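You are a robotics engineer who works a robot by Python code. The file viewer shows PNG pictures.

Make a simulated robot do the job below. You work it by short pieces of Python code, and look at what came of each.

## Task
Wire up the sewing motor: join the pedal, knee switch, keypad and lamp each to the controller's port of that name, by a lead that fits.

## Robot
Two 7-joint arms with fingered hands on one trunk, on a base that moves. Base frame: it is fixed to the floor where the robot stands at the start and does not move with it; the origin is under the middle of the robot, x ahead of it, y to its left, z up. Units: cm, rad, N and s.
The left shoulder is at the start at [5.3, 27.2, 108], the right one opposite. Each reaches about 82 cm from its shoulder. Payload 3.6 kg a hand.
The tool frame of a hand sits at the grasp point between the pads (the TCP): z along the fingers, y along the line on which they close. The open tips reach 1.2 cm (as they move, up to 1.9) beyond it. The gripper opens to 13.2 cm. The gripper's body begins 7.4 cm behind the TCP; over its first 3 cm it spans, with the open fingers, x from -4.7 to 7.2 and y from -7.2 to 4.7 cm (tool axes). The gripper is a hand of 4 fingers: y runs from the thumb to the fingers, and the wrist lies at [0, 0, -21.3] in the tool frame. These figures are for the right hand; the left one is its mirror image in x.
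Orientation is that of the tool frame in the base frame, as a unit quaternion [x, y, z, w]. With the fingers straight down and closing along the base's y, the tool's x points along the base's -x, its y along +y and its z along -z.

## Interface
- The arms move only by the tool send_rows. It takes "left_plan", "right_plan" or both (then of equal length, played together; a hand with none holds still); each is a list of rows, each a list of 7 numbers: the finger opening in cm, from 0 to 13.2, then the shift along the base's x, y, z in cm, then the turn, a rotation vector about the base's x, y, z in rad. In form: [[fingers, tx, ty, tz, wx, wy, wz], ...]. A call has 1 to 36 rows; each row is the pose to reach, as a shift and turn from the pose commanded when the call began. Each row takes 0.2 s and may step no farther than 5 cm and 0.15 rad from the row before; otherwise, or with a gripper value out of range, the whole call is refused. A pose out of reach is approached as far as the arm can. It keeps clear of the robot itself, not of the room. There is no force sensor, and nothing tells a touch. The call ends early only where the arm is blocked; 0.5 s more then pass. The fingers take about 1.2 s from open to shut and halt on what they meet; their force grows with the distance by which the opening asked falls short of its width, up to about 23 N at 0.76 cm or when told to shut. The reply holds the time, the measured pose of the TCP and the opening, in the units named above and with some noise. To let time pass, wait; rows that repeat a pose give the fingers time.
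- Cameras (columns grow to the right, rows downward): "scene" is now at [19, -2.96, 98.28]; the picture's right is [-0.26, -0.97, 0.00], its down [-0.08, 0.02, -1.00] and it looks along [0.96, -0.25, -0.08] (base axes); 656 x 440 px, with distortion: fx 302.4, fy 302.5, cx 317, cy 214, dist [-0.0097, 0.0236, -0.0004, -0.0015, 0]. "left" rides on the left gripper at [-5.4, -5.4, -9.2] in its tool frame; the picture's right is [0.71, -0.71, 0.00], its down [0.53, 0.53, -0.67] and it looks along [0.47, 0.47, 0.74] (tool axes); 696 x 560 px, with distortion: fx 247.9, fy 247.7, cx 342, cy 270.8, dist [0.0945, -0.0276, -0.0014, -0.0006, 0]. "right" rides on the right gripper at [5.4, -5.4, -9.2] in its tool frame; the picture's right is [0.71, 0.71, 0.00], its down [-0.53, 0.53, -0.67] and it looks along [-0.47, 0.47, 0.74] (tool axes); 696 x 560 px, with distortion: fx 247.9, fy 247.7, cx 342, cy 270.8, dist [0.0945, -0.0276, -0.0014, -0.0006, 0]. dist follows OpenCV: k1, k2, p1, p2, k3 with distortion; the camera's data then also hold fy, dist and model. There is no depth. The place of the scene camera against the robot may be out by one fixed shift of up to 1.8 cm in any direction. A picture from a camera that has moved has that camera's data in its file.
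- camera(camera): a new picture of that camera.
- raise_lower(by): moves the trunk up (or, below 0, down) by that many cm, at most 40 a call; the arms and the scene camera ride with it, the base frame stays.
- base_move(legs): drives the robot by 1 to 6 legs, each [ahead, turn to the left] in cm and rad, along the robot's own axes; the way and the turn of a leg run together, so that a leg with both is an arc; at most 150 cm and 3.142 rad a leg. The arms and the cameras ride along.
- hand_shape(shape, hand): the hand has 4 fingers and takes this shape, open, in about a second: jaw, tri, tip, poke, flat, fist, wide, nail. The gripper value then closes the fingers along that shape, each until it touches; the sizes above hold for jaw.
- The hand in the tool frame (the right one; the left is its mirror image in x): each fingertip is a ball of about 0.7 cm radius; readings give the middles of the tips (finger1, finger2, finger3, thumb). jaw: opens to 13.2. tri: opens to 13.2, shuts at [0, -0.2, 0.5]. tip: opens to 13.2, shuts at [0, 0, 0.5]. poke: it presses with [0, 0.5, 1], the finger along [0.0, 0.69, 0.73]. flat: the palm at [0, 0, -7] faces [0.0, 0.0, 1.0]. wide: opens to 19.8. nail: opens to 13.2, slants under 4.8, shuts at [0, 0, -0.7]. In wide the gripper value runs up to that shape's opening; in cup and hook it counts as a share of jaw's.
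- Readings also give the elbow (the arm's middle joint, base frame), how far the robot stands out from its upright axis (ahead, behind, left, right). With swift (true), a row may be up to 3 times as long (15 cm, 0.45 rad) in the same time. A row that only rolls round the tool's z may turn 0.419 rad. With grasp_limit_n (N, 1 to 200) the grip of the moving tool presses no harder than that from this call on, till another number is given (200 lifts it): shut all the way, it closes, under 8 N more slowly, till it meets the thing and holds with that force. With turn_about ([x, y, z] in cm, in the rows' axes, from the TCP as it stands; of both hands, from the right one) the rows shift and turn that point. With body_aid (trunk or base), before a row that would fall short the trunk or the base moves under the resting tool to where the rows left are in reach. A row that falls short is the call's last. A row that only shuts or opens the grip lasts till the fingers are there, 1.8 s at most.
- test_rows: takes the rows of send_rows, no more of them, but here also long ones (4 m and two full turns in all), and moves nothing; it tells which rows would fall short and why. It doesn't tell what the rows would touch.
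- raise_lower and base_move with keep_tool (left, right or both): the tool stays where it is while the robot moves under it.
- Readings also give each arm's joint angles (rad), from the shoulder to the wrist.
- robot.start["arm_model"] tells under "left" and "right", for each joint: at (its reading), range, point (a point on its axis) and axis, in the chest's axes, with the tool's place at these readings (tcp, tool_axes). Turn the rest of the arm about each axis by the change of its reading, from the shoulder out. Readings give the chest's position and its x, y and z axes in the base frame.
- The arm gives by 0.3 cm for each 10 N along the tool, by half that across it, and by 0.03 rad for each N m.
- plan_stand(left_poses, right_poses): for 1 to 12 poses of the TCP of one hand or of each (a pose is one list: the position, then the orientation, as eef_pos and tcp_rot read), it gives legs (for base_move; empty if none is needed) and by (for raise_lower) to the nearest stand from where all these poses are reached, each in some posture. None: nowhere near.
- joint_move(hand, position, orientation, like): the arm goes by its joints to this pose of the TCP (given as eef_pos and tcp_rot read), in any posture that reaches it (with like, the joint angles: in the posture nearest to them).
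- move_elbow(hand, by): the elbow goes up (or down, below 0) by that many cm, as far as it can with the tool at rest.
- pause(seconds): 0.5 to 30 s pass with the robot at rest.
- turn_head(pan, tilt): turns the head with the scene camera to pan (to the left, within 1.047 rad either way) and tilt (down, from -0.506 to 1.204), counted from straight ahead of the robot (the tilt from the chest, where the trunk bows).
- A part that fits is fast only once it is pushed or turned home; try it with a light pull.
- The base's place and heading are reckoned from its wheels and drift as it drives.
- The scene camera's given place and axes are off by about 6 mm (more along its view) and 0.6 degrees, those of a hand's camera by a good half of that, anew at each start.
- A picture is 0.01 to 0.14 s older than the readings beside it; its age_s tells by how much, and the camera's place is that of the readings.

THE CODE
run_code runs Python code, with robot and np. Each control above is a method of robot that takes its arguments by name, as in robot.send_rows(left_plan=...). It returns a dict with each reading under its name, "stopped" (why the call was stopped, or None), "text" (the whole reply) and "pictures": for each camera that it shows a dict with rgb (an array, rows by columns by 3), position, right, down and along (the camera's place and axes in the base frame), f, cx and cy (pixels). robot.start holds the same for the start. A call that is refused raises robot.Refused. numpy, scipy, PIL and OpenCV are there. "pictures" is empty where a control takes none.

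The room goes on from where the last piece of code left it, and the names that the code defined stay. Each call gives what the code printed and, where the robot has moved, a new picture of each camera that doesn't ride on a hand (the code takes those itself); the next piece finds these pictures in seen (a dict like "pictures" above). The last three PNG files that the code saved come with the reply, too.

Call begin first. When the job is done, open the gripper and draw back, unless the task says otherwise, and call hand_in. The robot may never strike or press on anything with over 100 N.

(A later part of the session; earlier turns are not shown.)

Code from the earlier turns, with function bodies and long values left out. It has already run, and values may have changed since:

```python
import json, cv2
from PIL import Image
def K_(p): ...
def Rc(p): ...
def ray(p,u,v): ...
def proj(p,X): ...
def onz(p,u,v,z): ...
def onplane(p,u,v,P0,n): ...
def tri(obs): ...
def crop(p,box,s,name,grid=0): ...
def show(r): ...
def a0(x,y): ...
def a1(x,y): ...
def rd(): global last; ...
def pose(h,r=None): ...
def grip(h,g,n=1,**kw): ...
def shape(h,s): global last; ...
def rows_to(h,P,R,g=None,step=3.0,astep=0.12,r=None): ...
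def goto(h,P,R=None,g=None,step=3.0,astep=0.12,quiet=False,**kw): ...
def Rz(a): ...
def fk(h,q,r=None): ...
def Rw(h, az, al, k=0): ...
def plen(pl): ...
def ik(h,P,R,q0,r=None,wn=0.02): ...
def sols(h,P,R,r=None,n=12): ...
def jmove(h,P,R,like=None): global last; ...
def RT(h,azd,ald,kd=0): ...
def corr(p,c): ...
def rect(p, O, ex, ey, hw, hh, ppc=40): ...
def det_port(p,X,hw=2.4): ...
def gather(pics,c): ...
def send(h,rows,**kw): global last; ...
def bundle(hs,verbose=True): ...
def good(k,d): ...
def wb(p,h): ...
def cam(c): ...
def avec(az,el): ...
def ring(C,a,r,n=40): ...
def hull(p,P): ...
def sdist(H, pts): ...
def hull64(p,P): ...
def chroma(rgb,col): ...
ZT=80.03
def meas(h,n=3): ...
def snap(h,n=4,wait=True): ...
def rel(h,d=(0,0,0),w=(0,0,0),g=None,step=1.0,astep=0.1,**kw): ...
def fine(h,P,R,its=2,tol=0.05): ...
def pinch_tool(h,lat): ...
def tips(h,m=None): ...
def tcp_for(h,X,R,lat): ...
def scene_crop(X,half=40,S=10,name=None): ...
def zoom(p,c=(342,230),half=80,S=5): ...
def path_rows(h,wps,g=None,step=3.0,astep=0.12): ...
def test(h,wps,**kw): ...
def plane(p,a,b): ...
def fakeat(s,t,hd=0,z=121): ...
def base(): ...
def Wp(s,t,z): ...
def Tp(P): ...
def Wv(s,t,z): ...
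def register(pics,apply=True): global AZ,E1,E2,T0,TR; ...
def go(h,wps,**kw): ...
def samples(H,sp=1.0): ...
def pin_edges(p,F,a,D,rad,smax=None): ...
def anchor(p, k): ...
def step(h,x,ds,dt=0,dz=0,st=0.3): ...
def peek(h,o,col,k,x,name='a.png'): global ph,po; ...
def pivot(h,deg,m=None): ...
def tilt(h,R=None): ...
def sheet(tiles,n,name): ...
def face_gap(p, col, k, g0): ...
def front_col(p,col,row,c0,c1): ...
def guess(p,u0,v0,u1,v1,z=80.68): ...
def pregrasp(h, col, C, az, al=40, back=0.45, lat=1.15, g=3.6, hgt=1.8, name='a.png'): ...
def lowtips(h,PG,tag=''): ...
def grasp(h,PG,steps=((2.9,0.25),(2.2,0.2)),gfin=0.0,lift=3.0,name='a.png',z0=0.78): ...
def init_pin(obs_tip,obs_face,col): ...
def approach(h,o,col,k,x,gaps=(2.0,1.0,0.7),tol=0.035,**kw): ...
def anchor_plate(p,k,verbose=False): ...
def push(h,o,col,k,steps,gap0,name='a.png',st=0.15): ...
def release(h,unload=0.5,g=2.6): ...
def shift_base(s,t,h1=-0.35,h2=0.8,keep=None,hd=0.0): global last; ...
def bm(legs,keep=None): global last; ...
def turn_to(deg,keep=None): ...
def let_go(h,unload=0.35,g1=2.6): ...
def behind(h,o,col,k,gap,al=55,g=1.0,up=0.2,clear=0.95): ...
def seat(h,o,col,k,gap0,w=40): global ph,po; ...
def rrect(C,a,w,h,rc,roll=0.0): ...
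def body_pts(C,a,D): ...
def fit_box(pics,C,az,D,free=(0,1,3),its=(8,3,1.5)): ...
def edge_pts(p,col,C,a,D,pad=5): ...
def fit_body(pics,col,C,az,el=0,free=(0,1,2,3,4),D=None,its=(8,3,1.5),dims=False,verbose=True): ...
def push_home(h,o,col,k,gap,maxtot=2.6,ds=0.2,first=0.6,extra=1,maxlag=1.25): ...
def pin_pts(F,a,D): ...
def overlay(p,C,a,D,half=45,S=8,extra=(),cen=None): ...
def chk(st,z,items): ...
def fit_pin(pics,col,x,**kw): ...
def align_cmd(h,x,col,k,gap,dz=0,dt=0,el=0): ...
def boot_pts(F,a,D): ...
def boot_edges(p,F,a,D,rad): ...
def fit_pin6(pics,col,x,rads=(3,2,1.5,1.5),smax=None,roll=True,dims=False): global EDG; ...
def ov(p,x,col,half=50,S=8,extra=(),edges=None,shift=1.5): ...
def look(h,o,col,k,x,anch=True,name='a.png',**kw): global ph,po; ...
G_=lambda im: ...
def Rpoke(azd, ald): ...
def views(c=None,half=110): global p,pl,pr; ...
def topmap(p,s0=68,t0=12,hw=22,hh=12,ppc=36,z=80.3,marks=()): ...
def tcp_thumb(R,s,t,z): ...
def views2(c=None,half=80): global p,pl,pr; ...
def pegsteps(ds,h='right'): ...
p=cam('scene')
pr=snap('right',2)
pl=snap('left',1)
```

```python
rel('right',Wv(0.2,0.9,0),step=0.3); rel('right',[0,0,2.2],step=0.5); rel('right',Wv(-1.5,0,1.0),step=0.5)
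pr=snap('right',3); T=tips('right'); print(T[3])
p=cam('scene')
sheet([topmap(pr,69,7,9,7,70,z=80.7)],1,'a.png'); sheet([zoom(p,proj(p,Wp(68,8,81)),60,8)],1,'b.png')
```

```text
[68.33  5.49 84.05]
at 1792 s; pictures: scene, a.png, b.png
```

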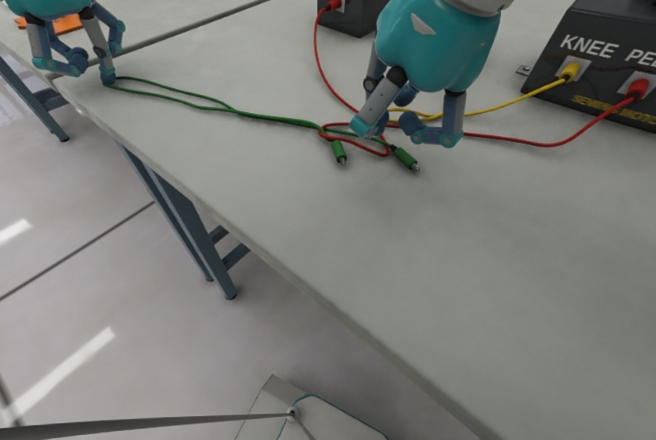

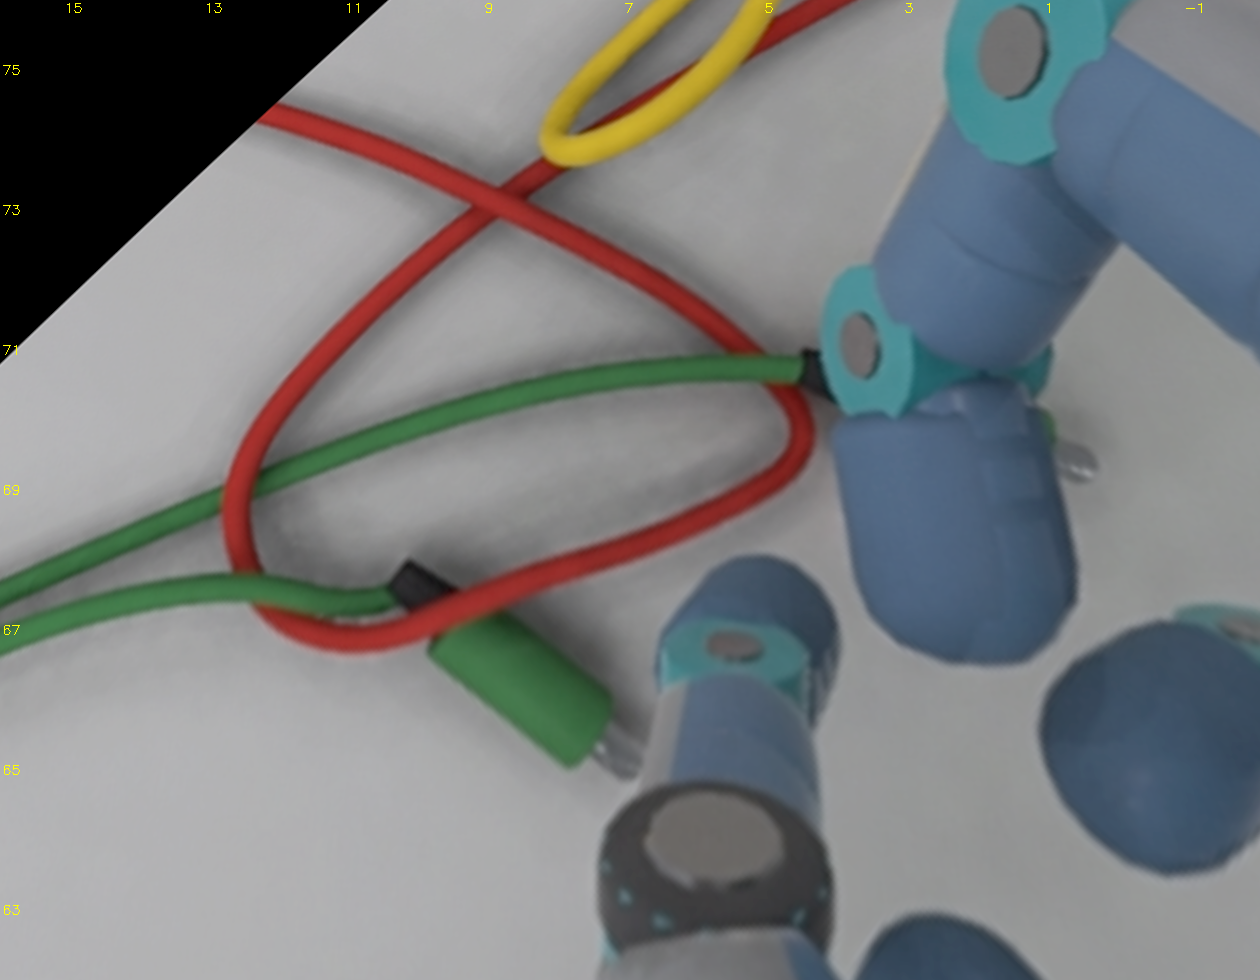

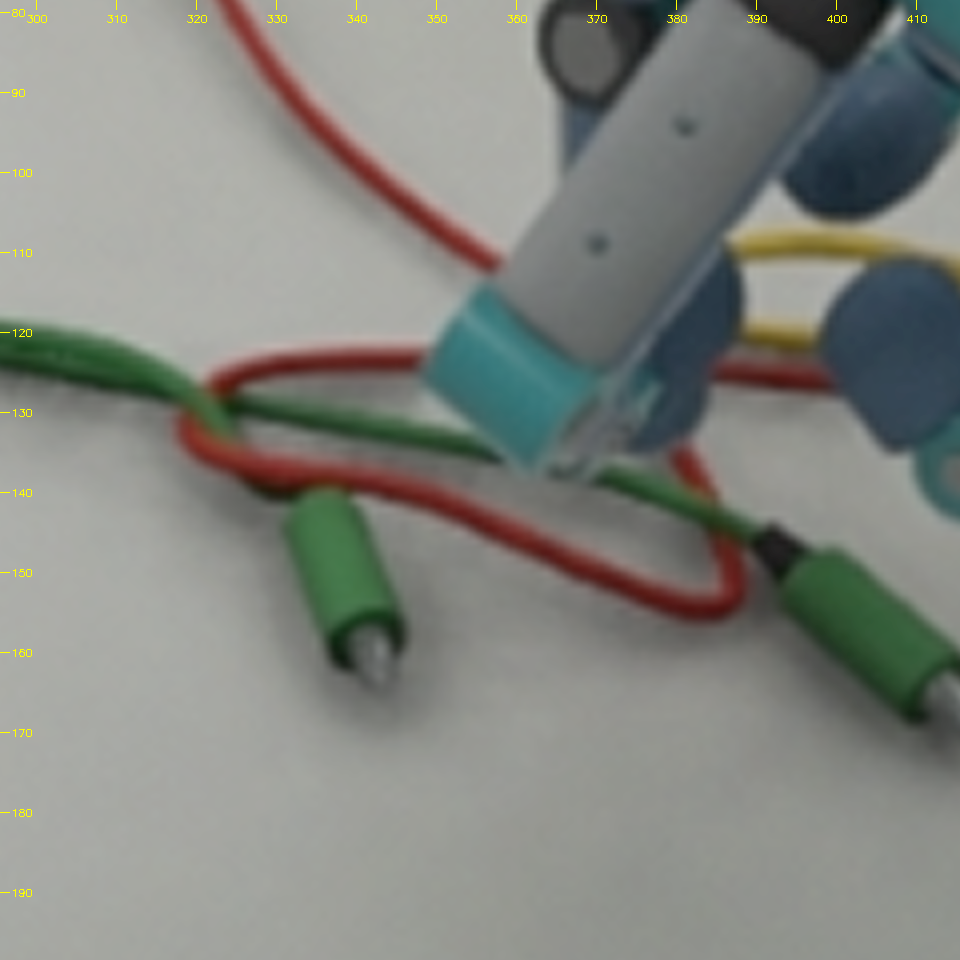

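```python
RpS=Rpoke(-160,0)
wps=[(tcp_thumb(RpS,69.3,7.9,83.3),RpS)]
test('right',wps); go('right',wps,step=1,astep=0.08)
T=tips('right'); print(T[3])
pr=snap('right',2); im=pr['rgb'].copy(); u,v=proj(pr,Wp(T[3][0],T[3][1],80.6)); cv2.drawMarker(im,(int(u),int(v)),(255,0,255),cv2.MARKER_CROSS,6,1); q=dict(pr,rgb=im)
sheet([zoom(q,(342,220),100,5)],1,'a.png')
```

```text
11 rows: every row is in reach
right fingertips at the last pose, as now bent (base frame): [[70.5, -5.9, 86.5], [68.4, -4.4, 86.5], [69.9, -2.2, 86.5], [70.2, -4.1, 83.3]]
right at [69.23  7.84 83.85] err 0.14 0.004 q [1.276, -0.112, -1.098, 0.988, -2.073, 1.587, 1.141]
[69.28  7.76 83.35]
at 1798 s; pictures: scene, a.png
```

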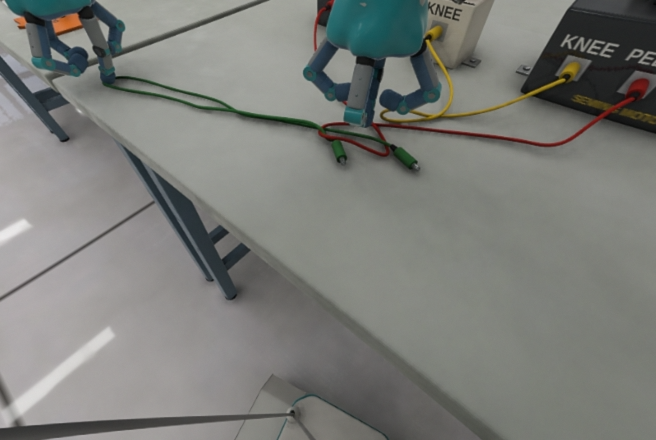

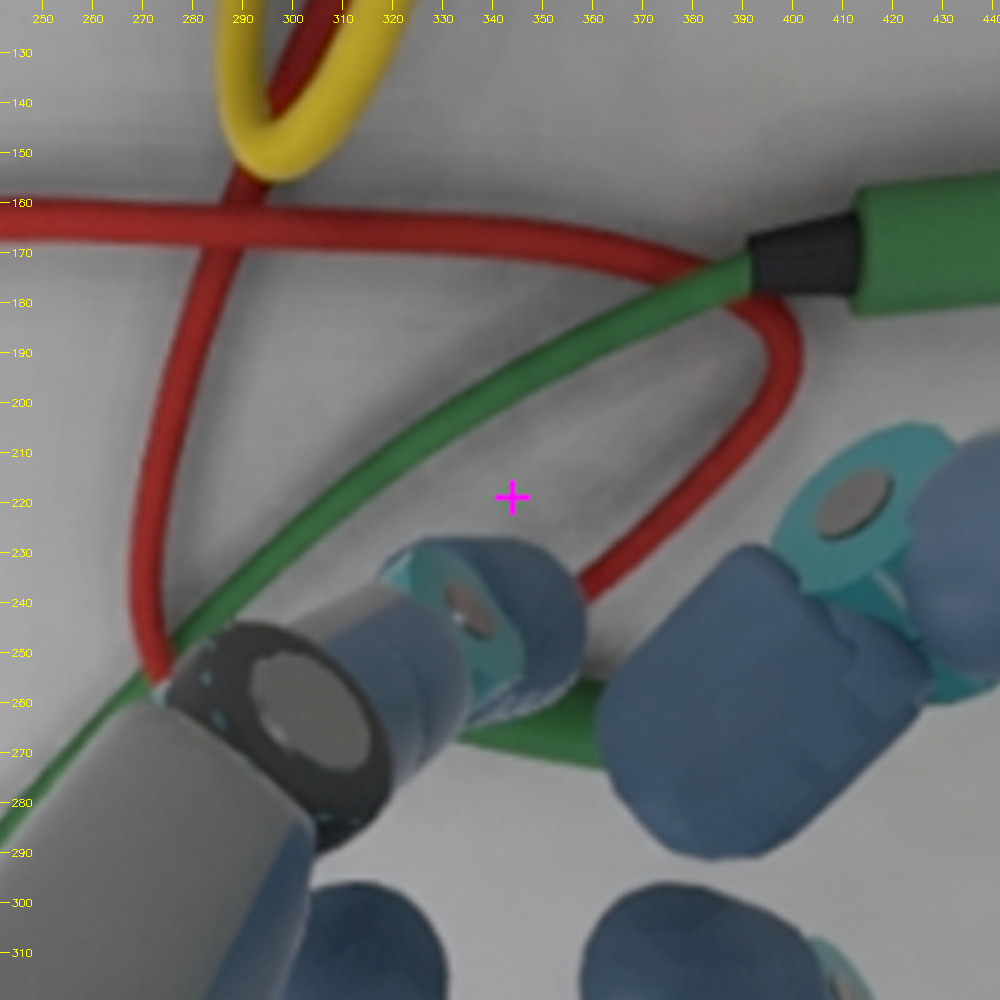

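```python
rel('right',Wv(0,0.1,ZT+0.7-T[3][2]),step=0.4)
pegsteps([(-1.0,0,0),(-0.5,0,0.1),(-0.5,-0.1,1.2)])
```

```text
[67.28  7.76 82.09] [57.79 43.3  80.91]
at 1807 s; pictures: scene, a.png
```

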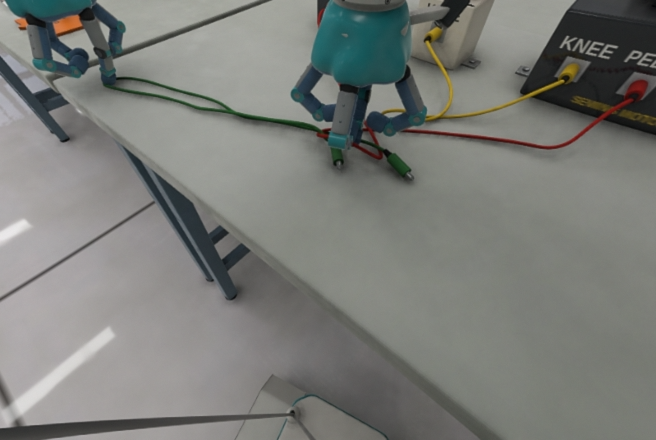

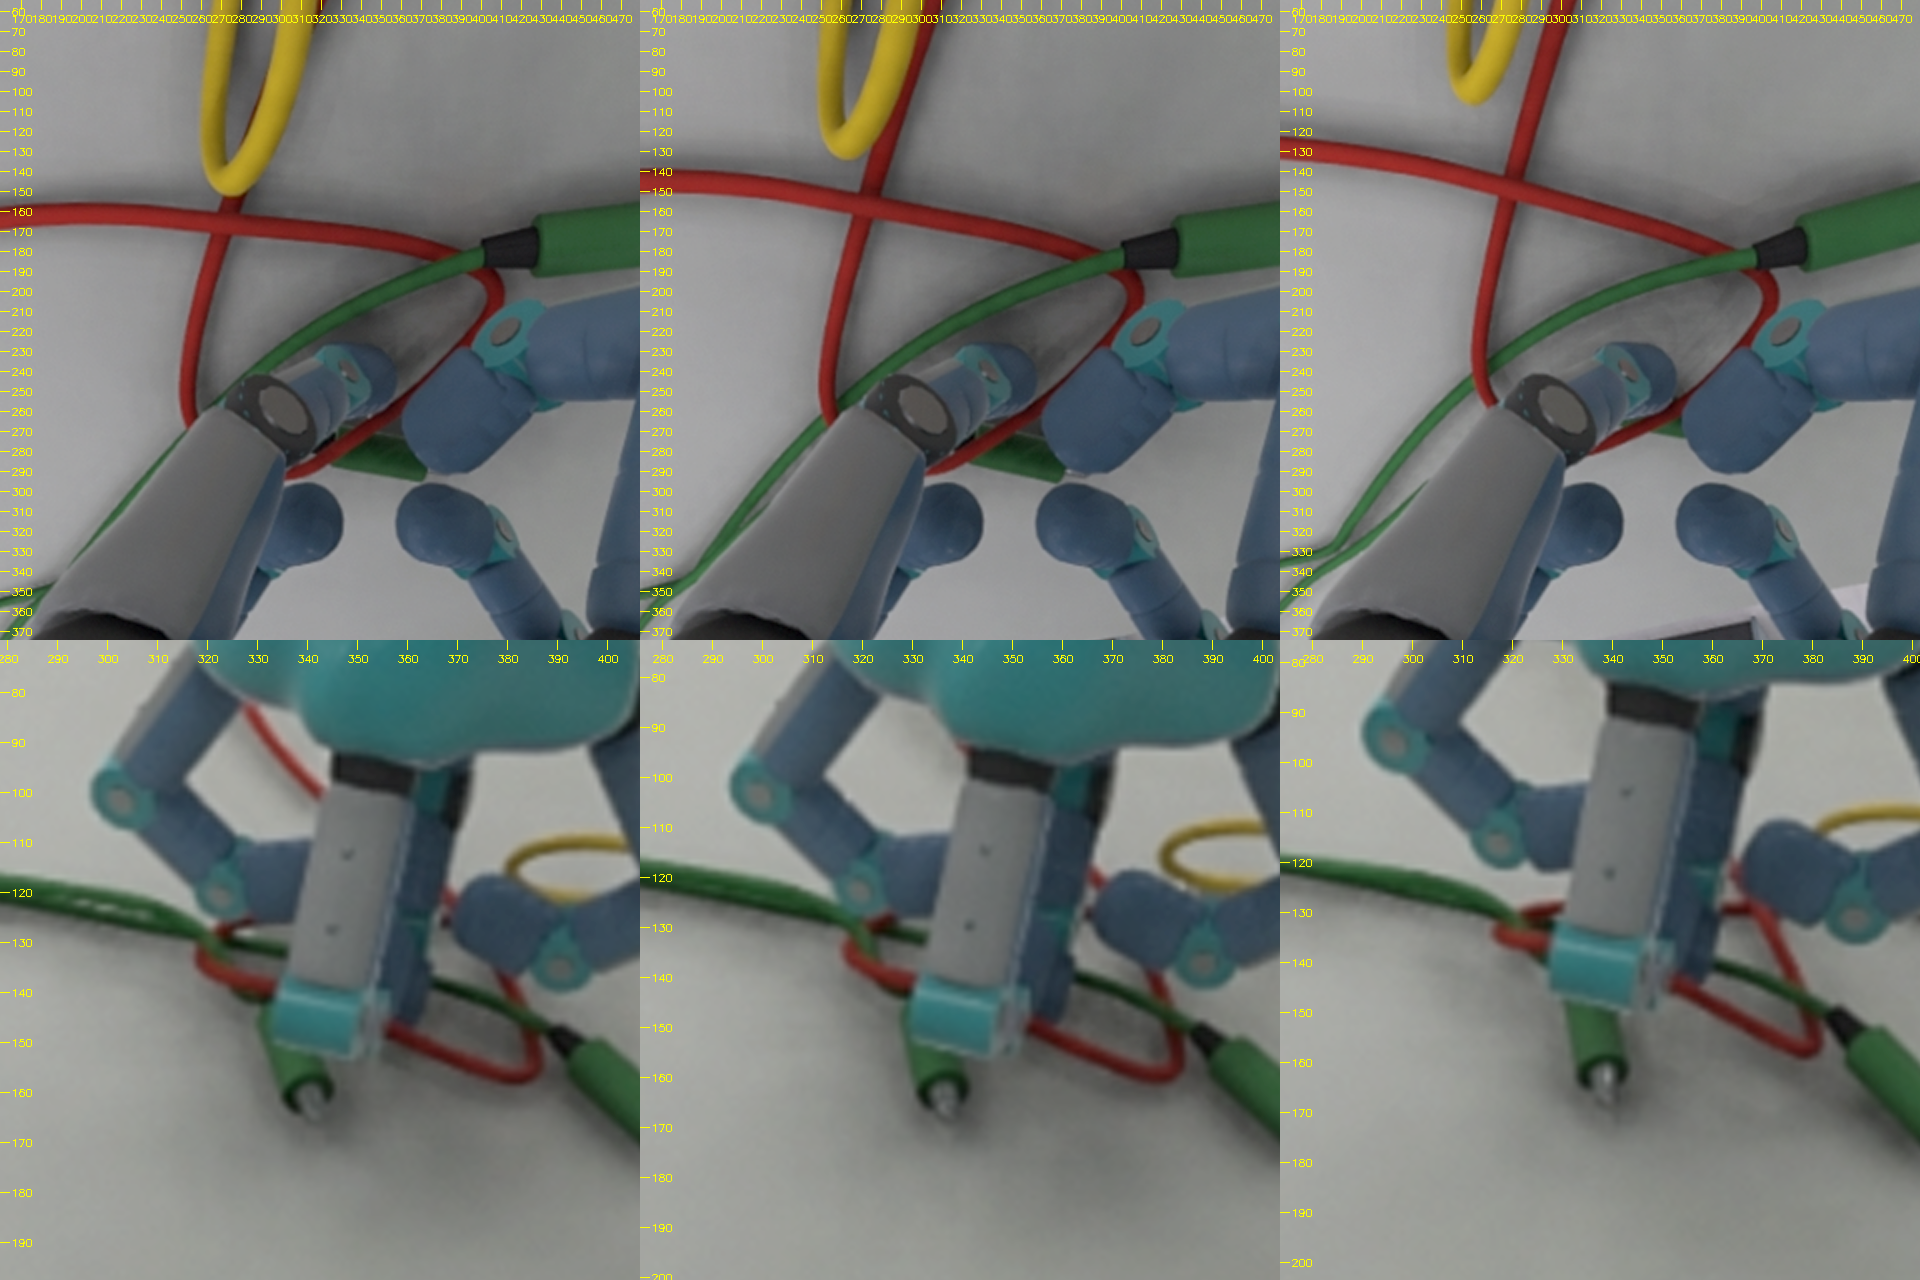

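```python
rel('right',Wv(-1.0,-0.3,0.3),step=0.3)
pegsteps([(-0.6,1.5,0),(-0.6,1.5,0),(-0.6,1.2,0)],h='left')
```

```text
[66.44  7.52 82.35] [56.01 47.41 80.7 ]
at 1818 s; pictures: scene, a.png
```

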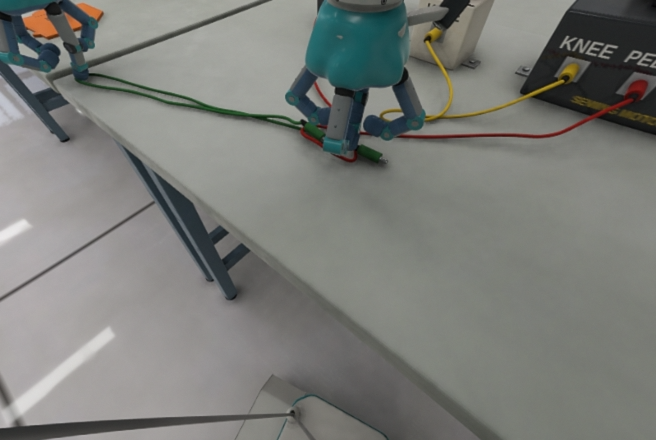

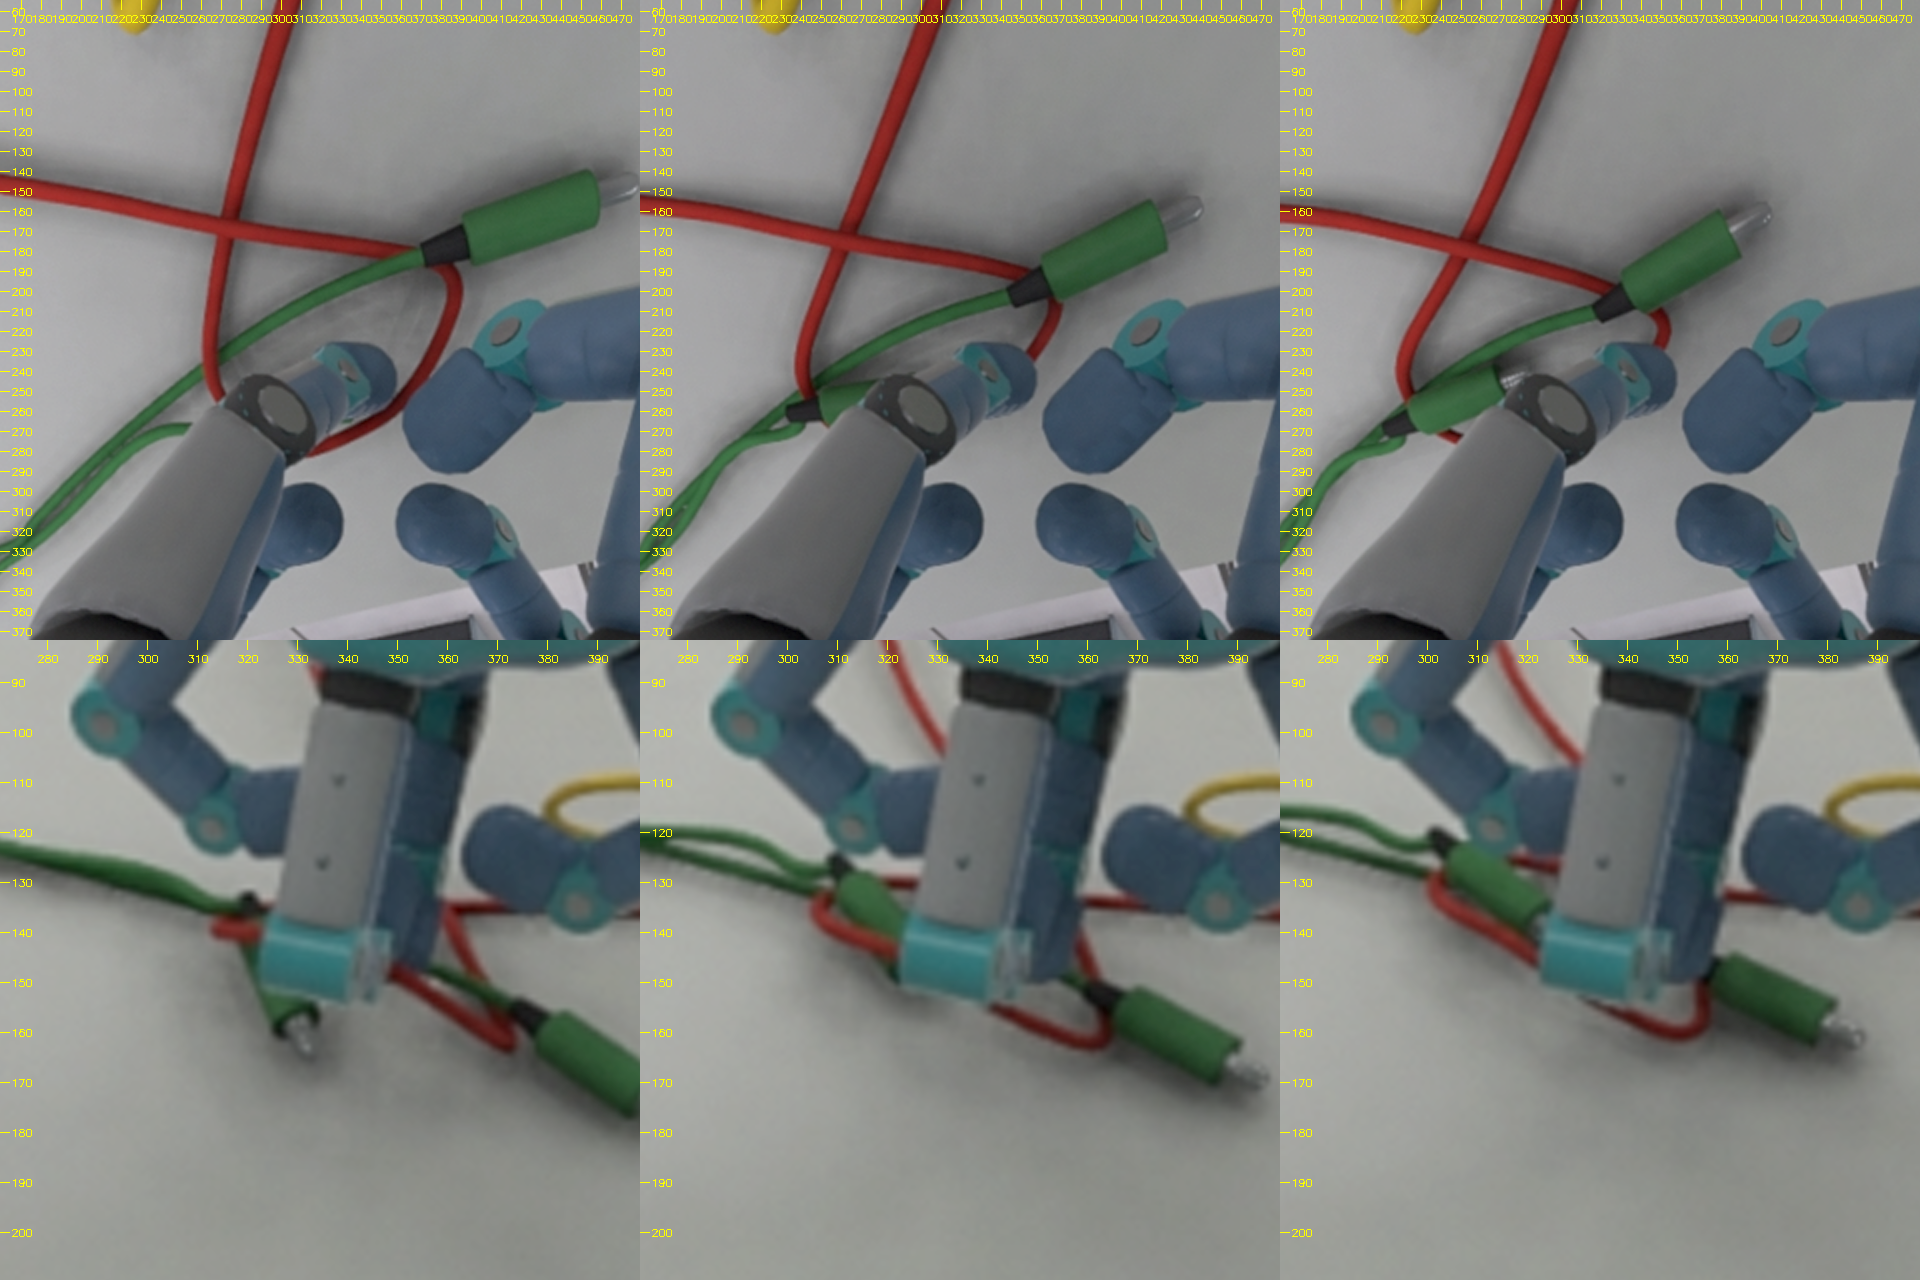

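```python
rel('right',Wv(-2.5,2.5,2.5),step=0.7)
pr=snap('right',3); T=tips('right'); print(T[3])
p=cam('scene')
sheet([topmap(pr,67,10,9,7,70,z=80.7)],1,'a.png'); sheet([zoom(p,proj(p,Wp(67,10,81)),60,8)],1,'b.png')
```

```text
!! right hand out of reach, approached as far as the arm can: row 4 (row 4: the arm would meet the robot's body; short by 0.3 cm and 0.0 rad)
[65.21  8.83 83.53]
at 1821 s; pictures: scene, a.png, b.png
```

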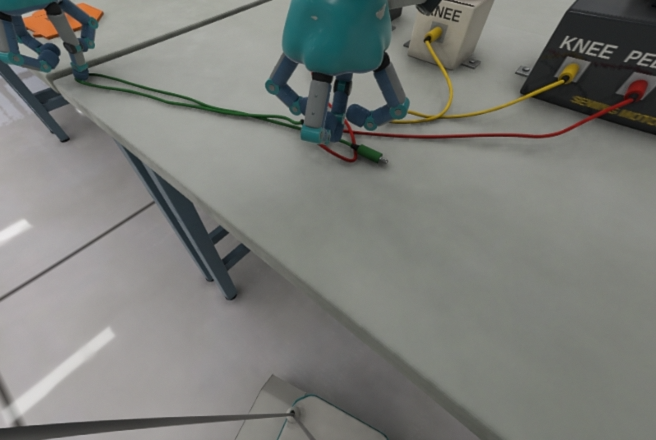

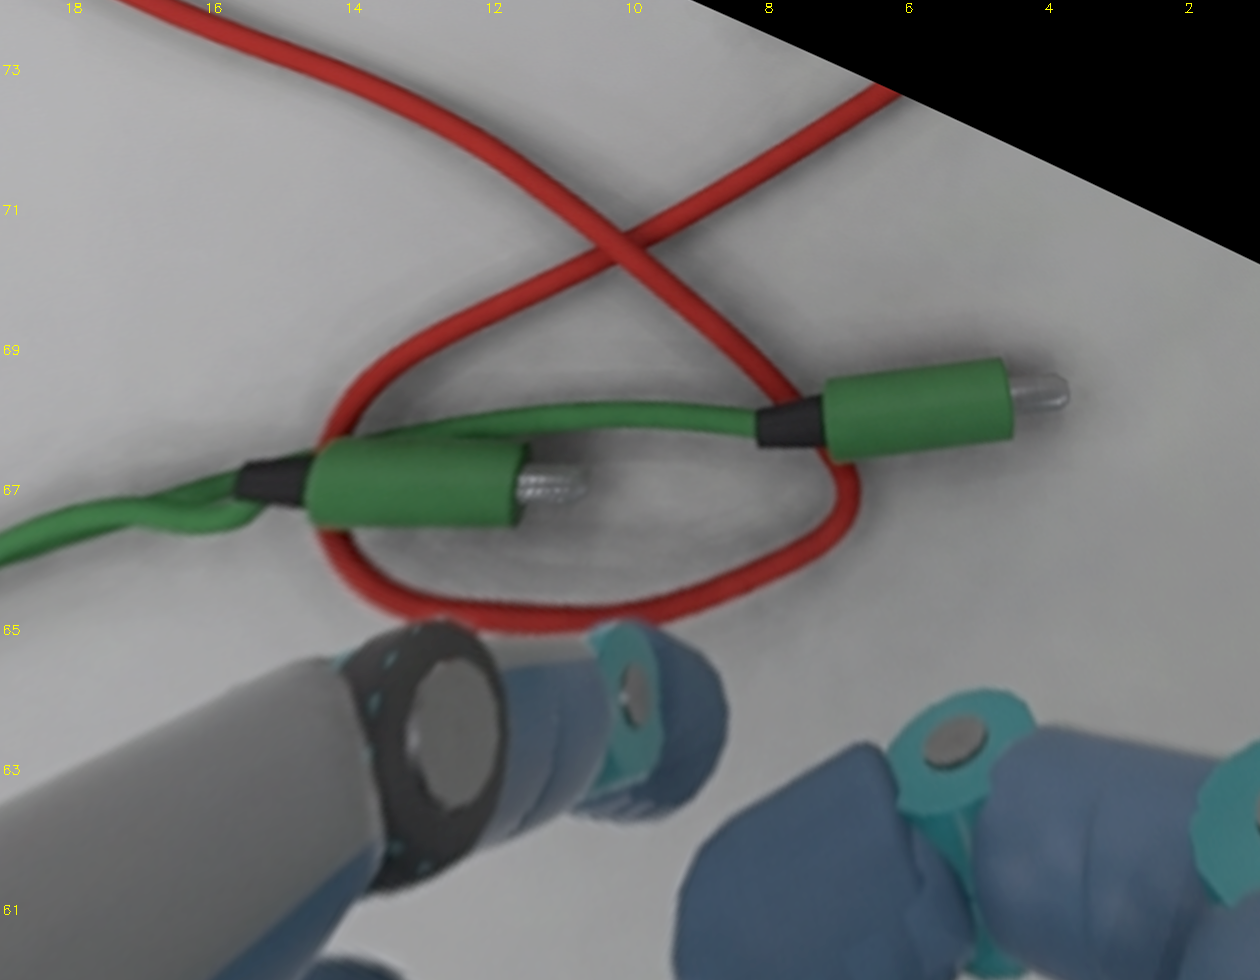

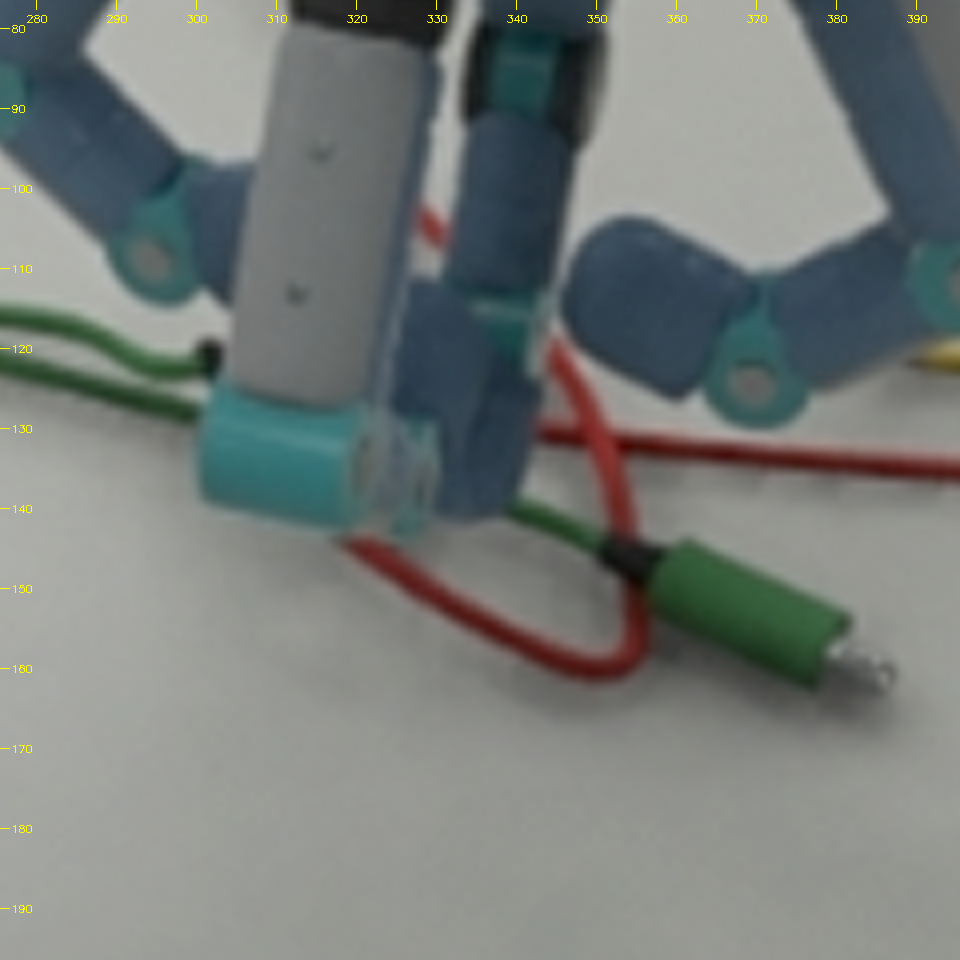

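```python
RpR=Rpoke(-100,15)
go('right',[(tcp_thumb(RpR,66.7,8.9,83.3),RpR)],step=1,astep=0.08)
T=tips('right'); rel('right',Wv(66.7-T[3][0],8.9-T[3][1],0),step=0.4); rel('right',[0,0,ZT+0.72-T[3][2]],step=0.4); print(tips('right')[3])
pegsteps([(1.3,-1.8,0),(1.6,-1.5,0),(1.8,-1.4,0)])
T=tips('right')[3]; print('from pedal boot',np.hypot(T[0]-87.4,T[1]-29.8))
```

```text
right at [66.63  8.67 83.93] err 0.17 0.008 q [1.316, 0.087, -1.337, 1.361, -1.984, 1.248, 0.37]
[66.71  8.95 80.72]
[71.41  4.31 80.75] [56.1  47.34 80.68]
from pedal boot 30.151310687599707
at 1842 s; pictures: scene, a.png
```

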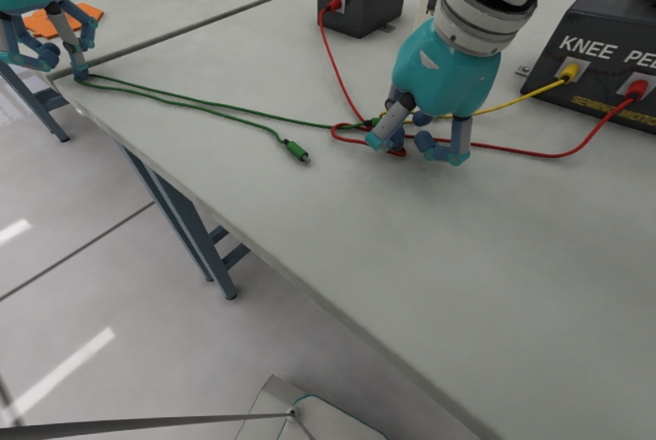

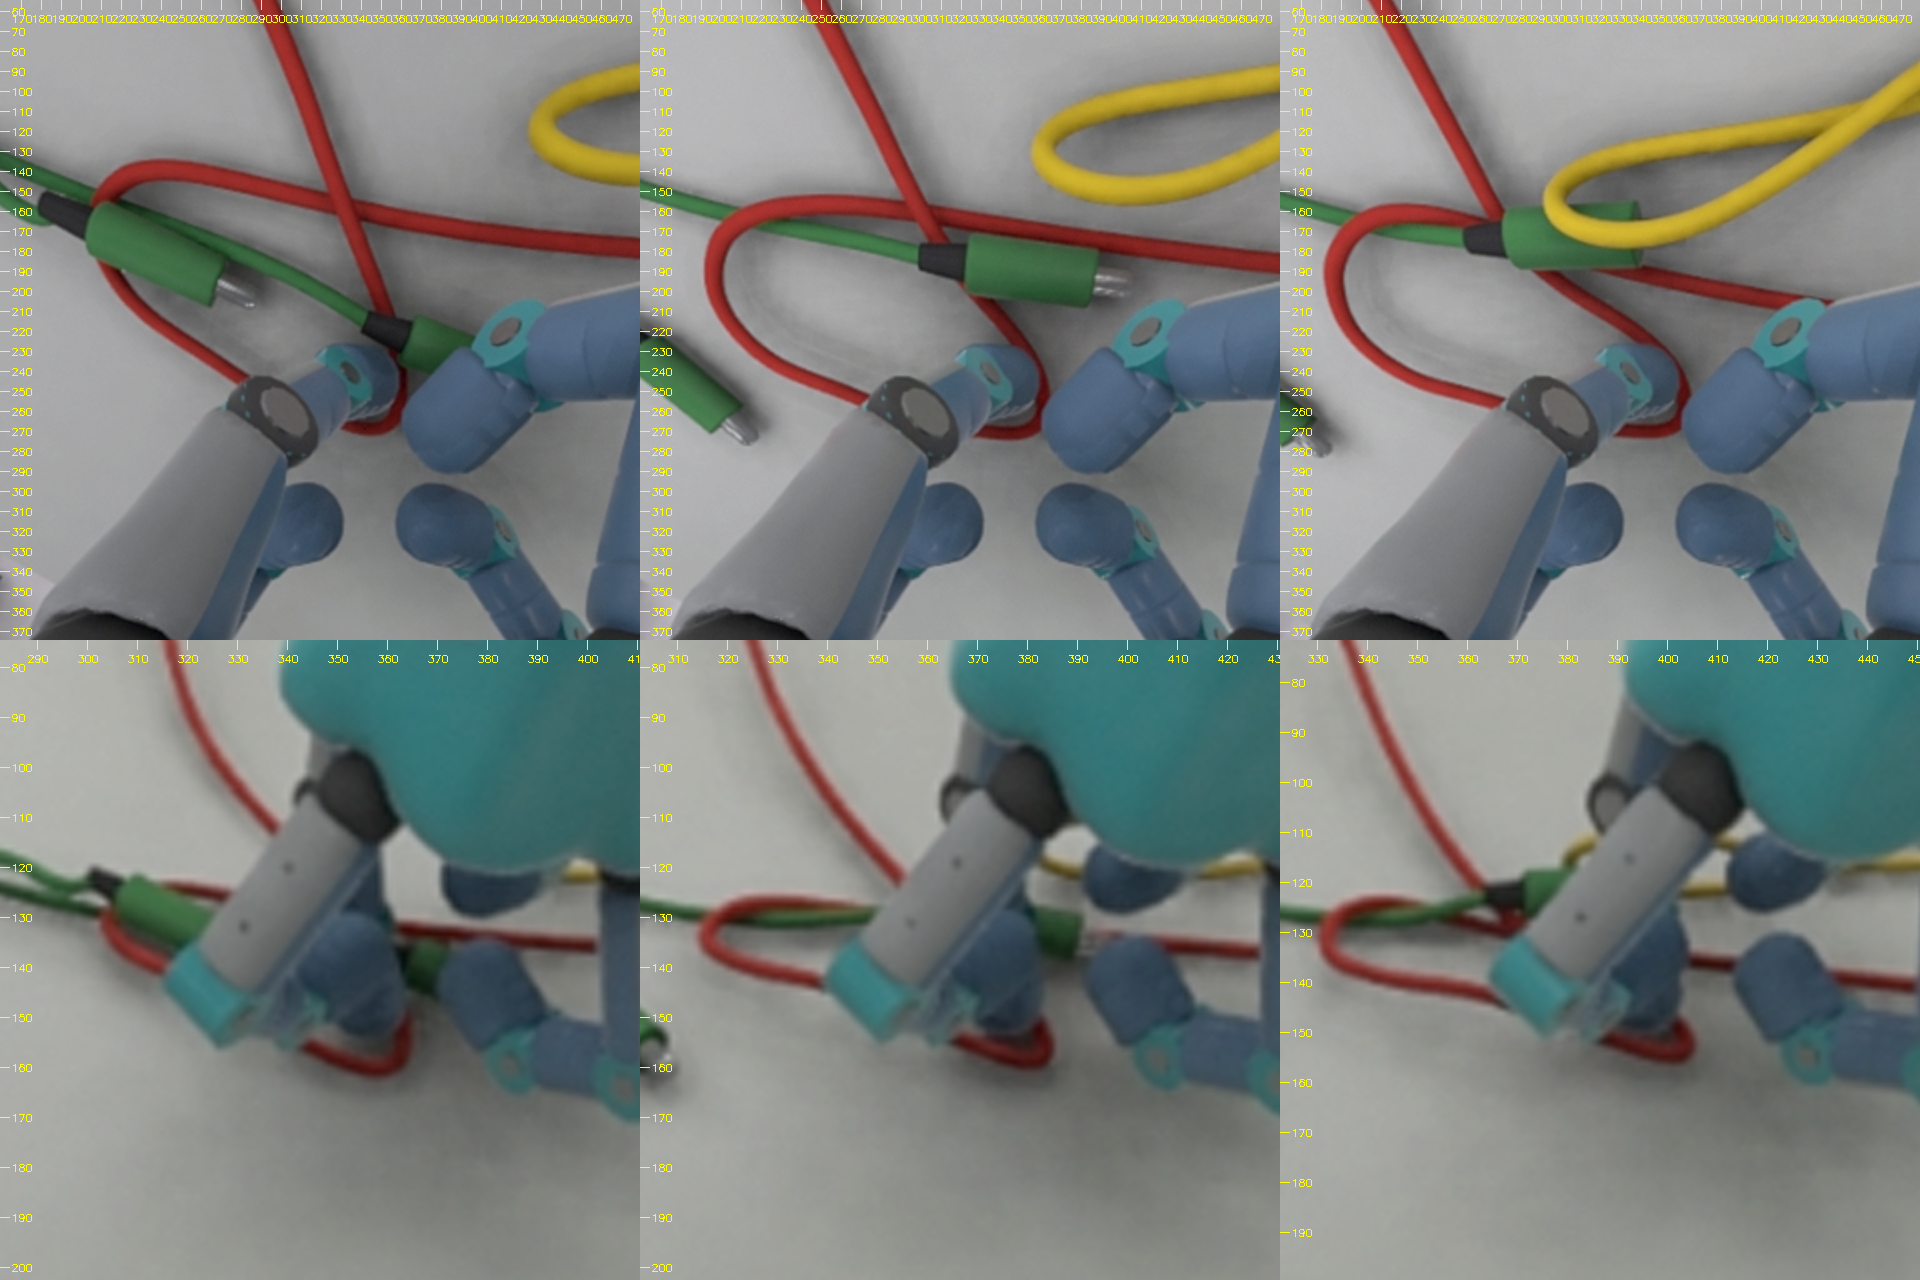

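```python
pl=snap('left',2); pr=snap('right',2,wait=False); p=cam('scene')
sheet([G_(pl['rgb']),G_(pr['rgb'])],2,'a.png')
Image.fromarray(cv2.resize(G_(p['rgb']),None,fx=2.5,fy=2.5,interpolation=cv2.INTER_CUBIC)).save('b.png')
Image.fromarray(topmap(p,70,15,38,20,22)).save('c.png')
print(tips('right')[3],tips('left')[3])
```

```text
[71.35  4.21 80.8 ] [56.11 47.34 80.68]
at 1846 s; pictures: scene, a.png, b.png, c.png
```

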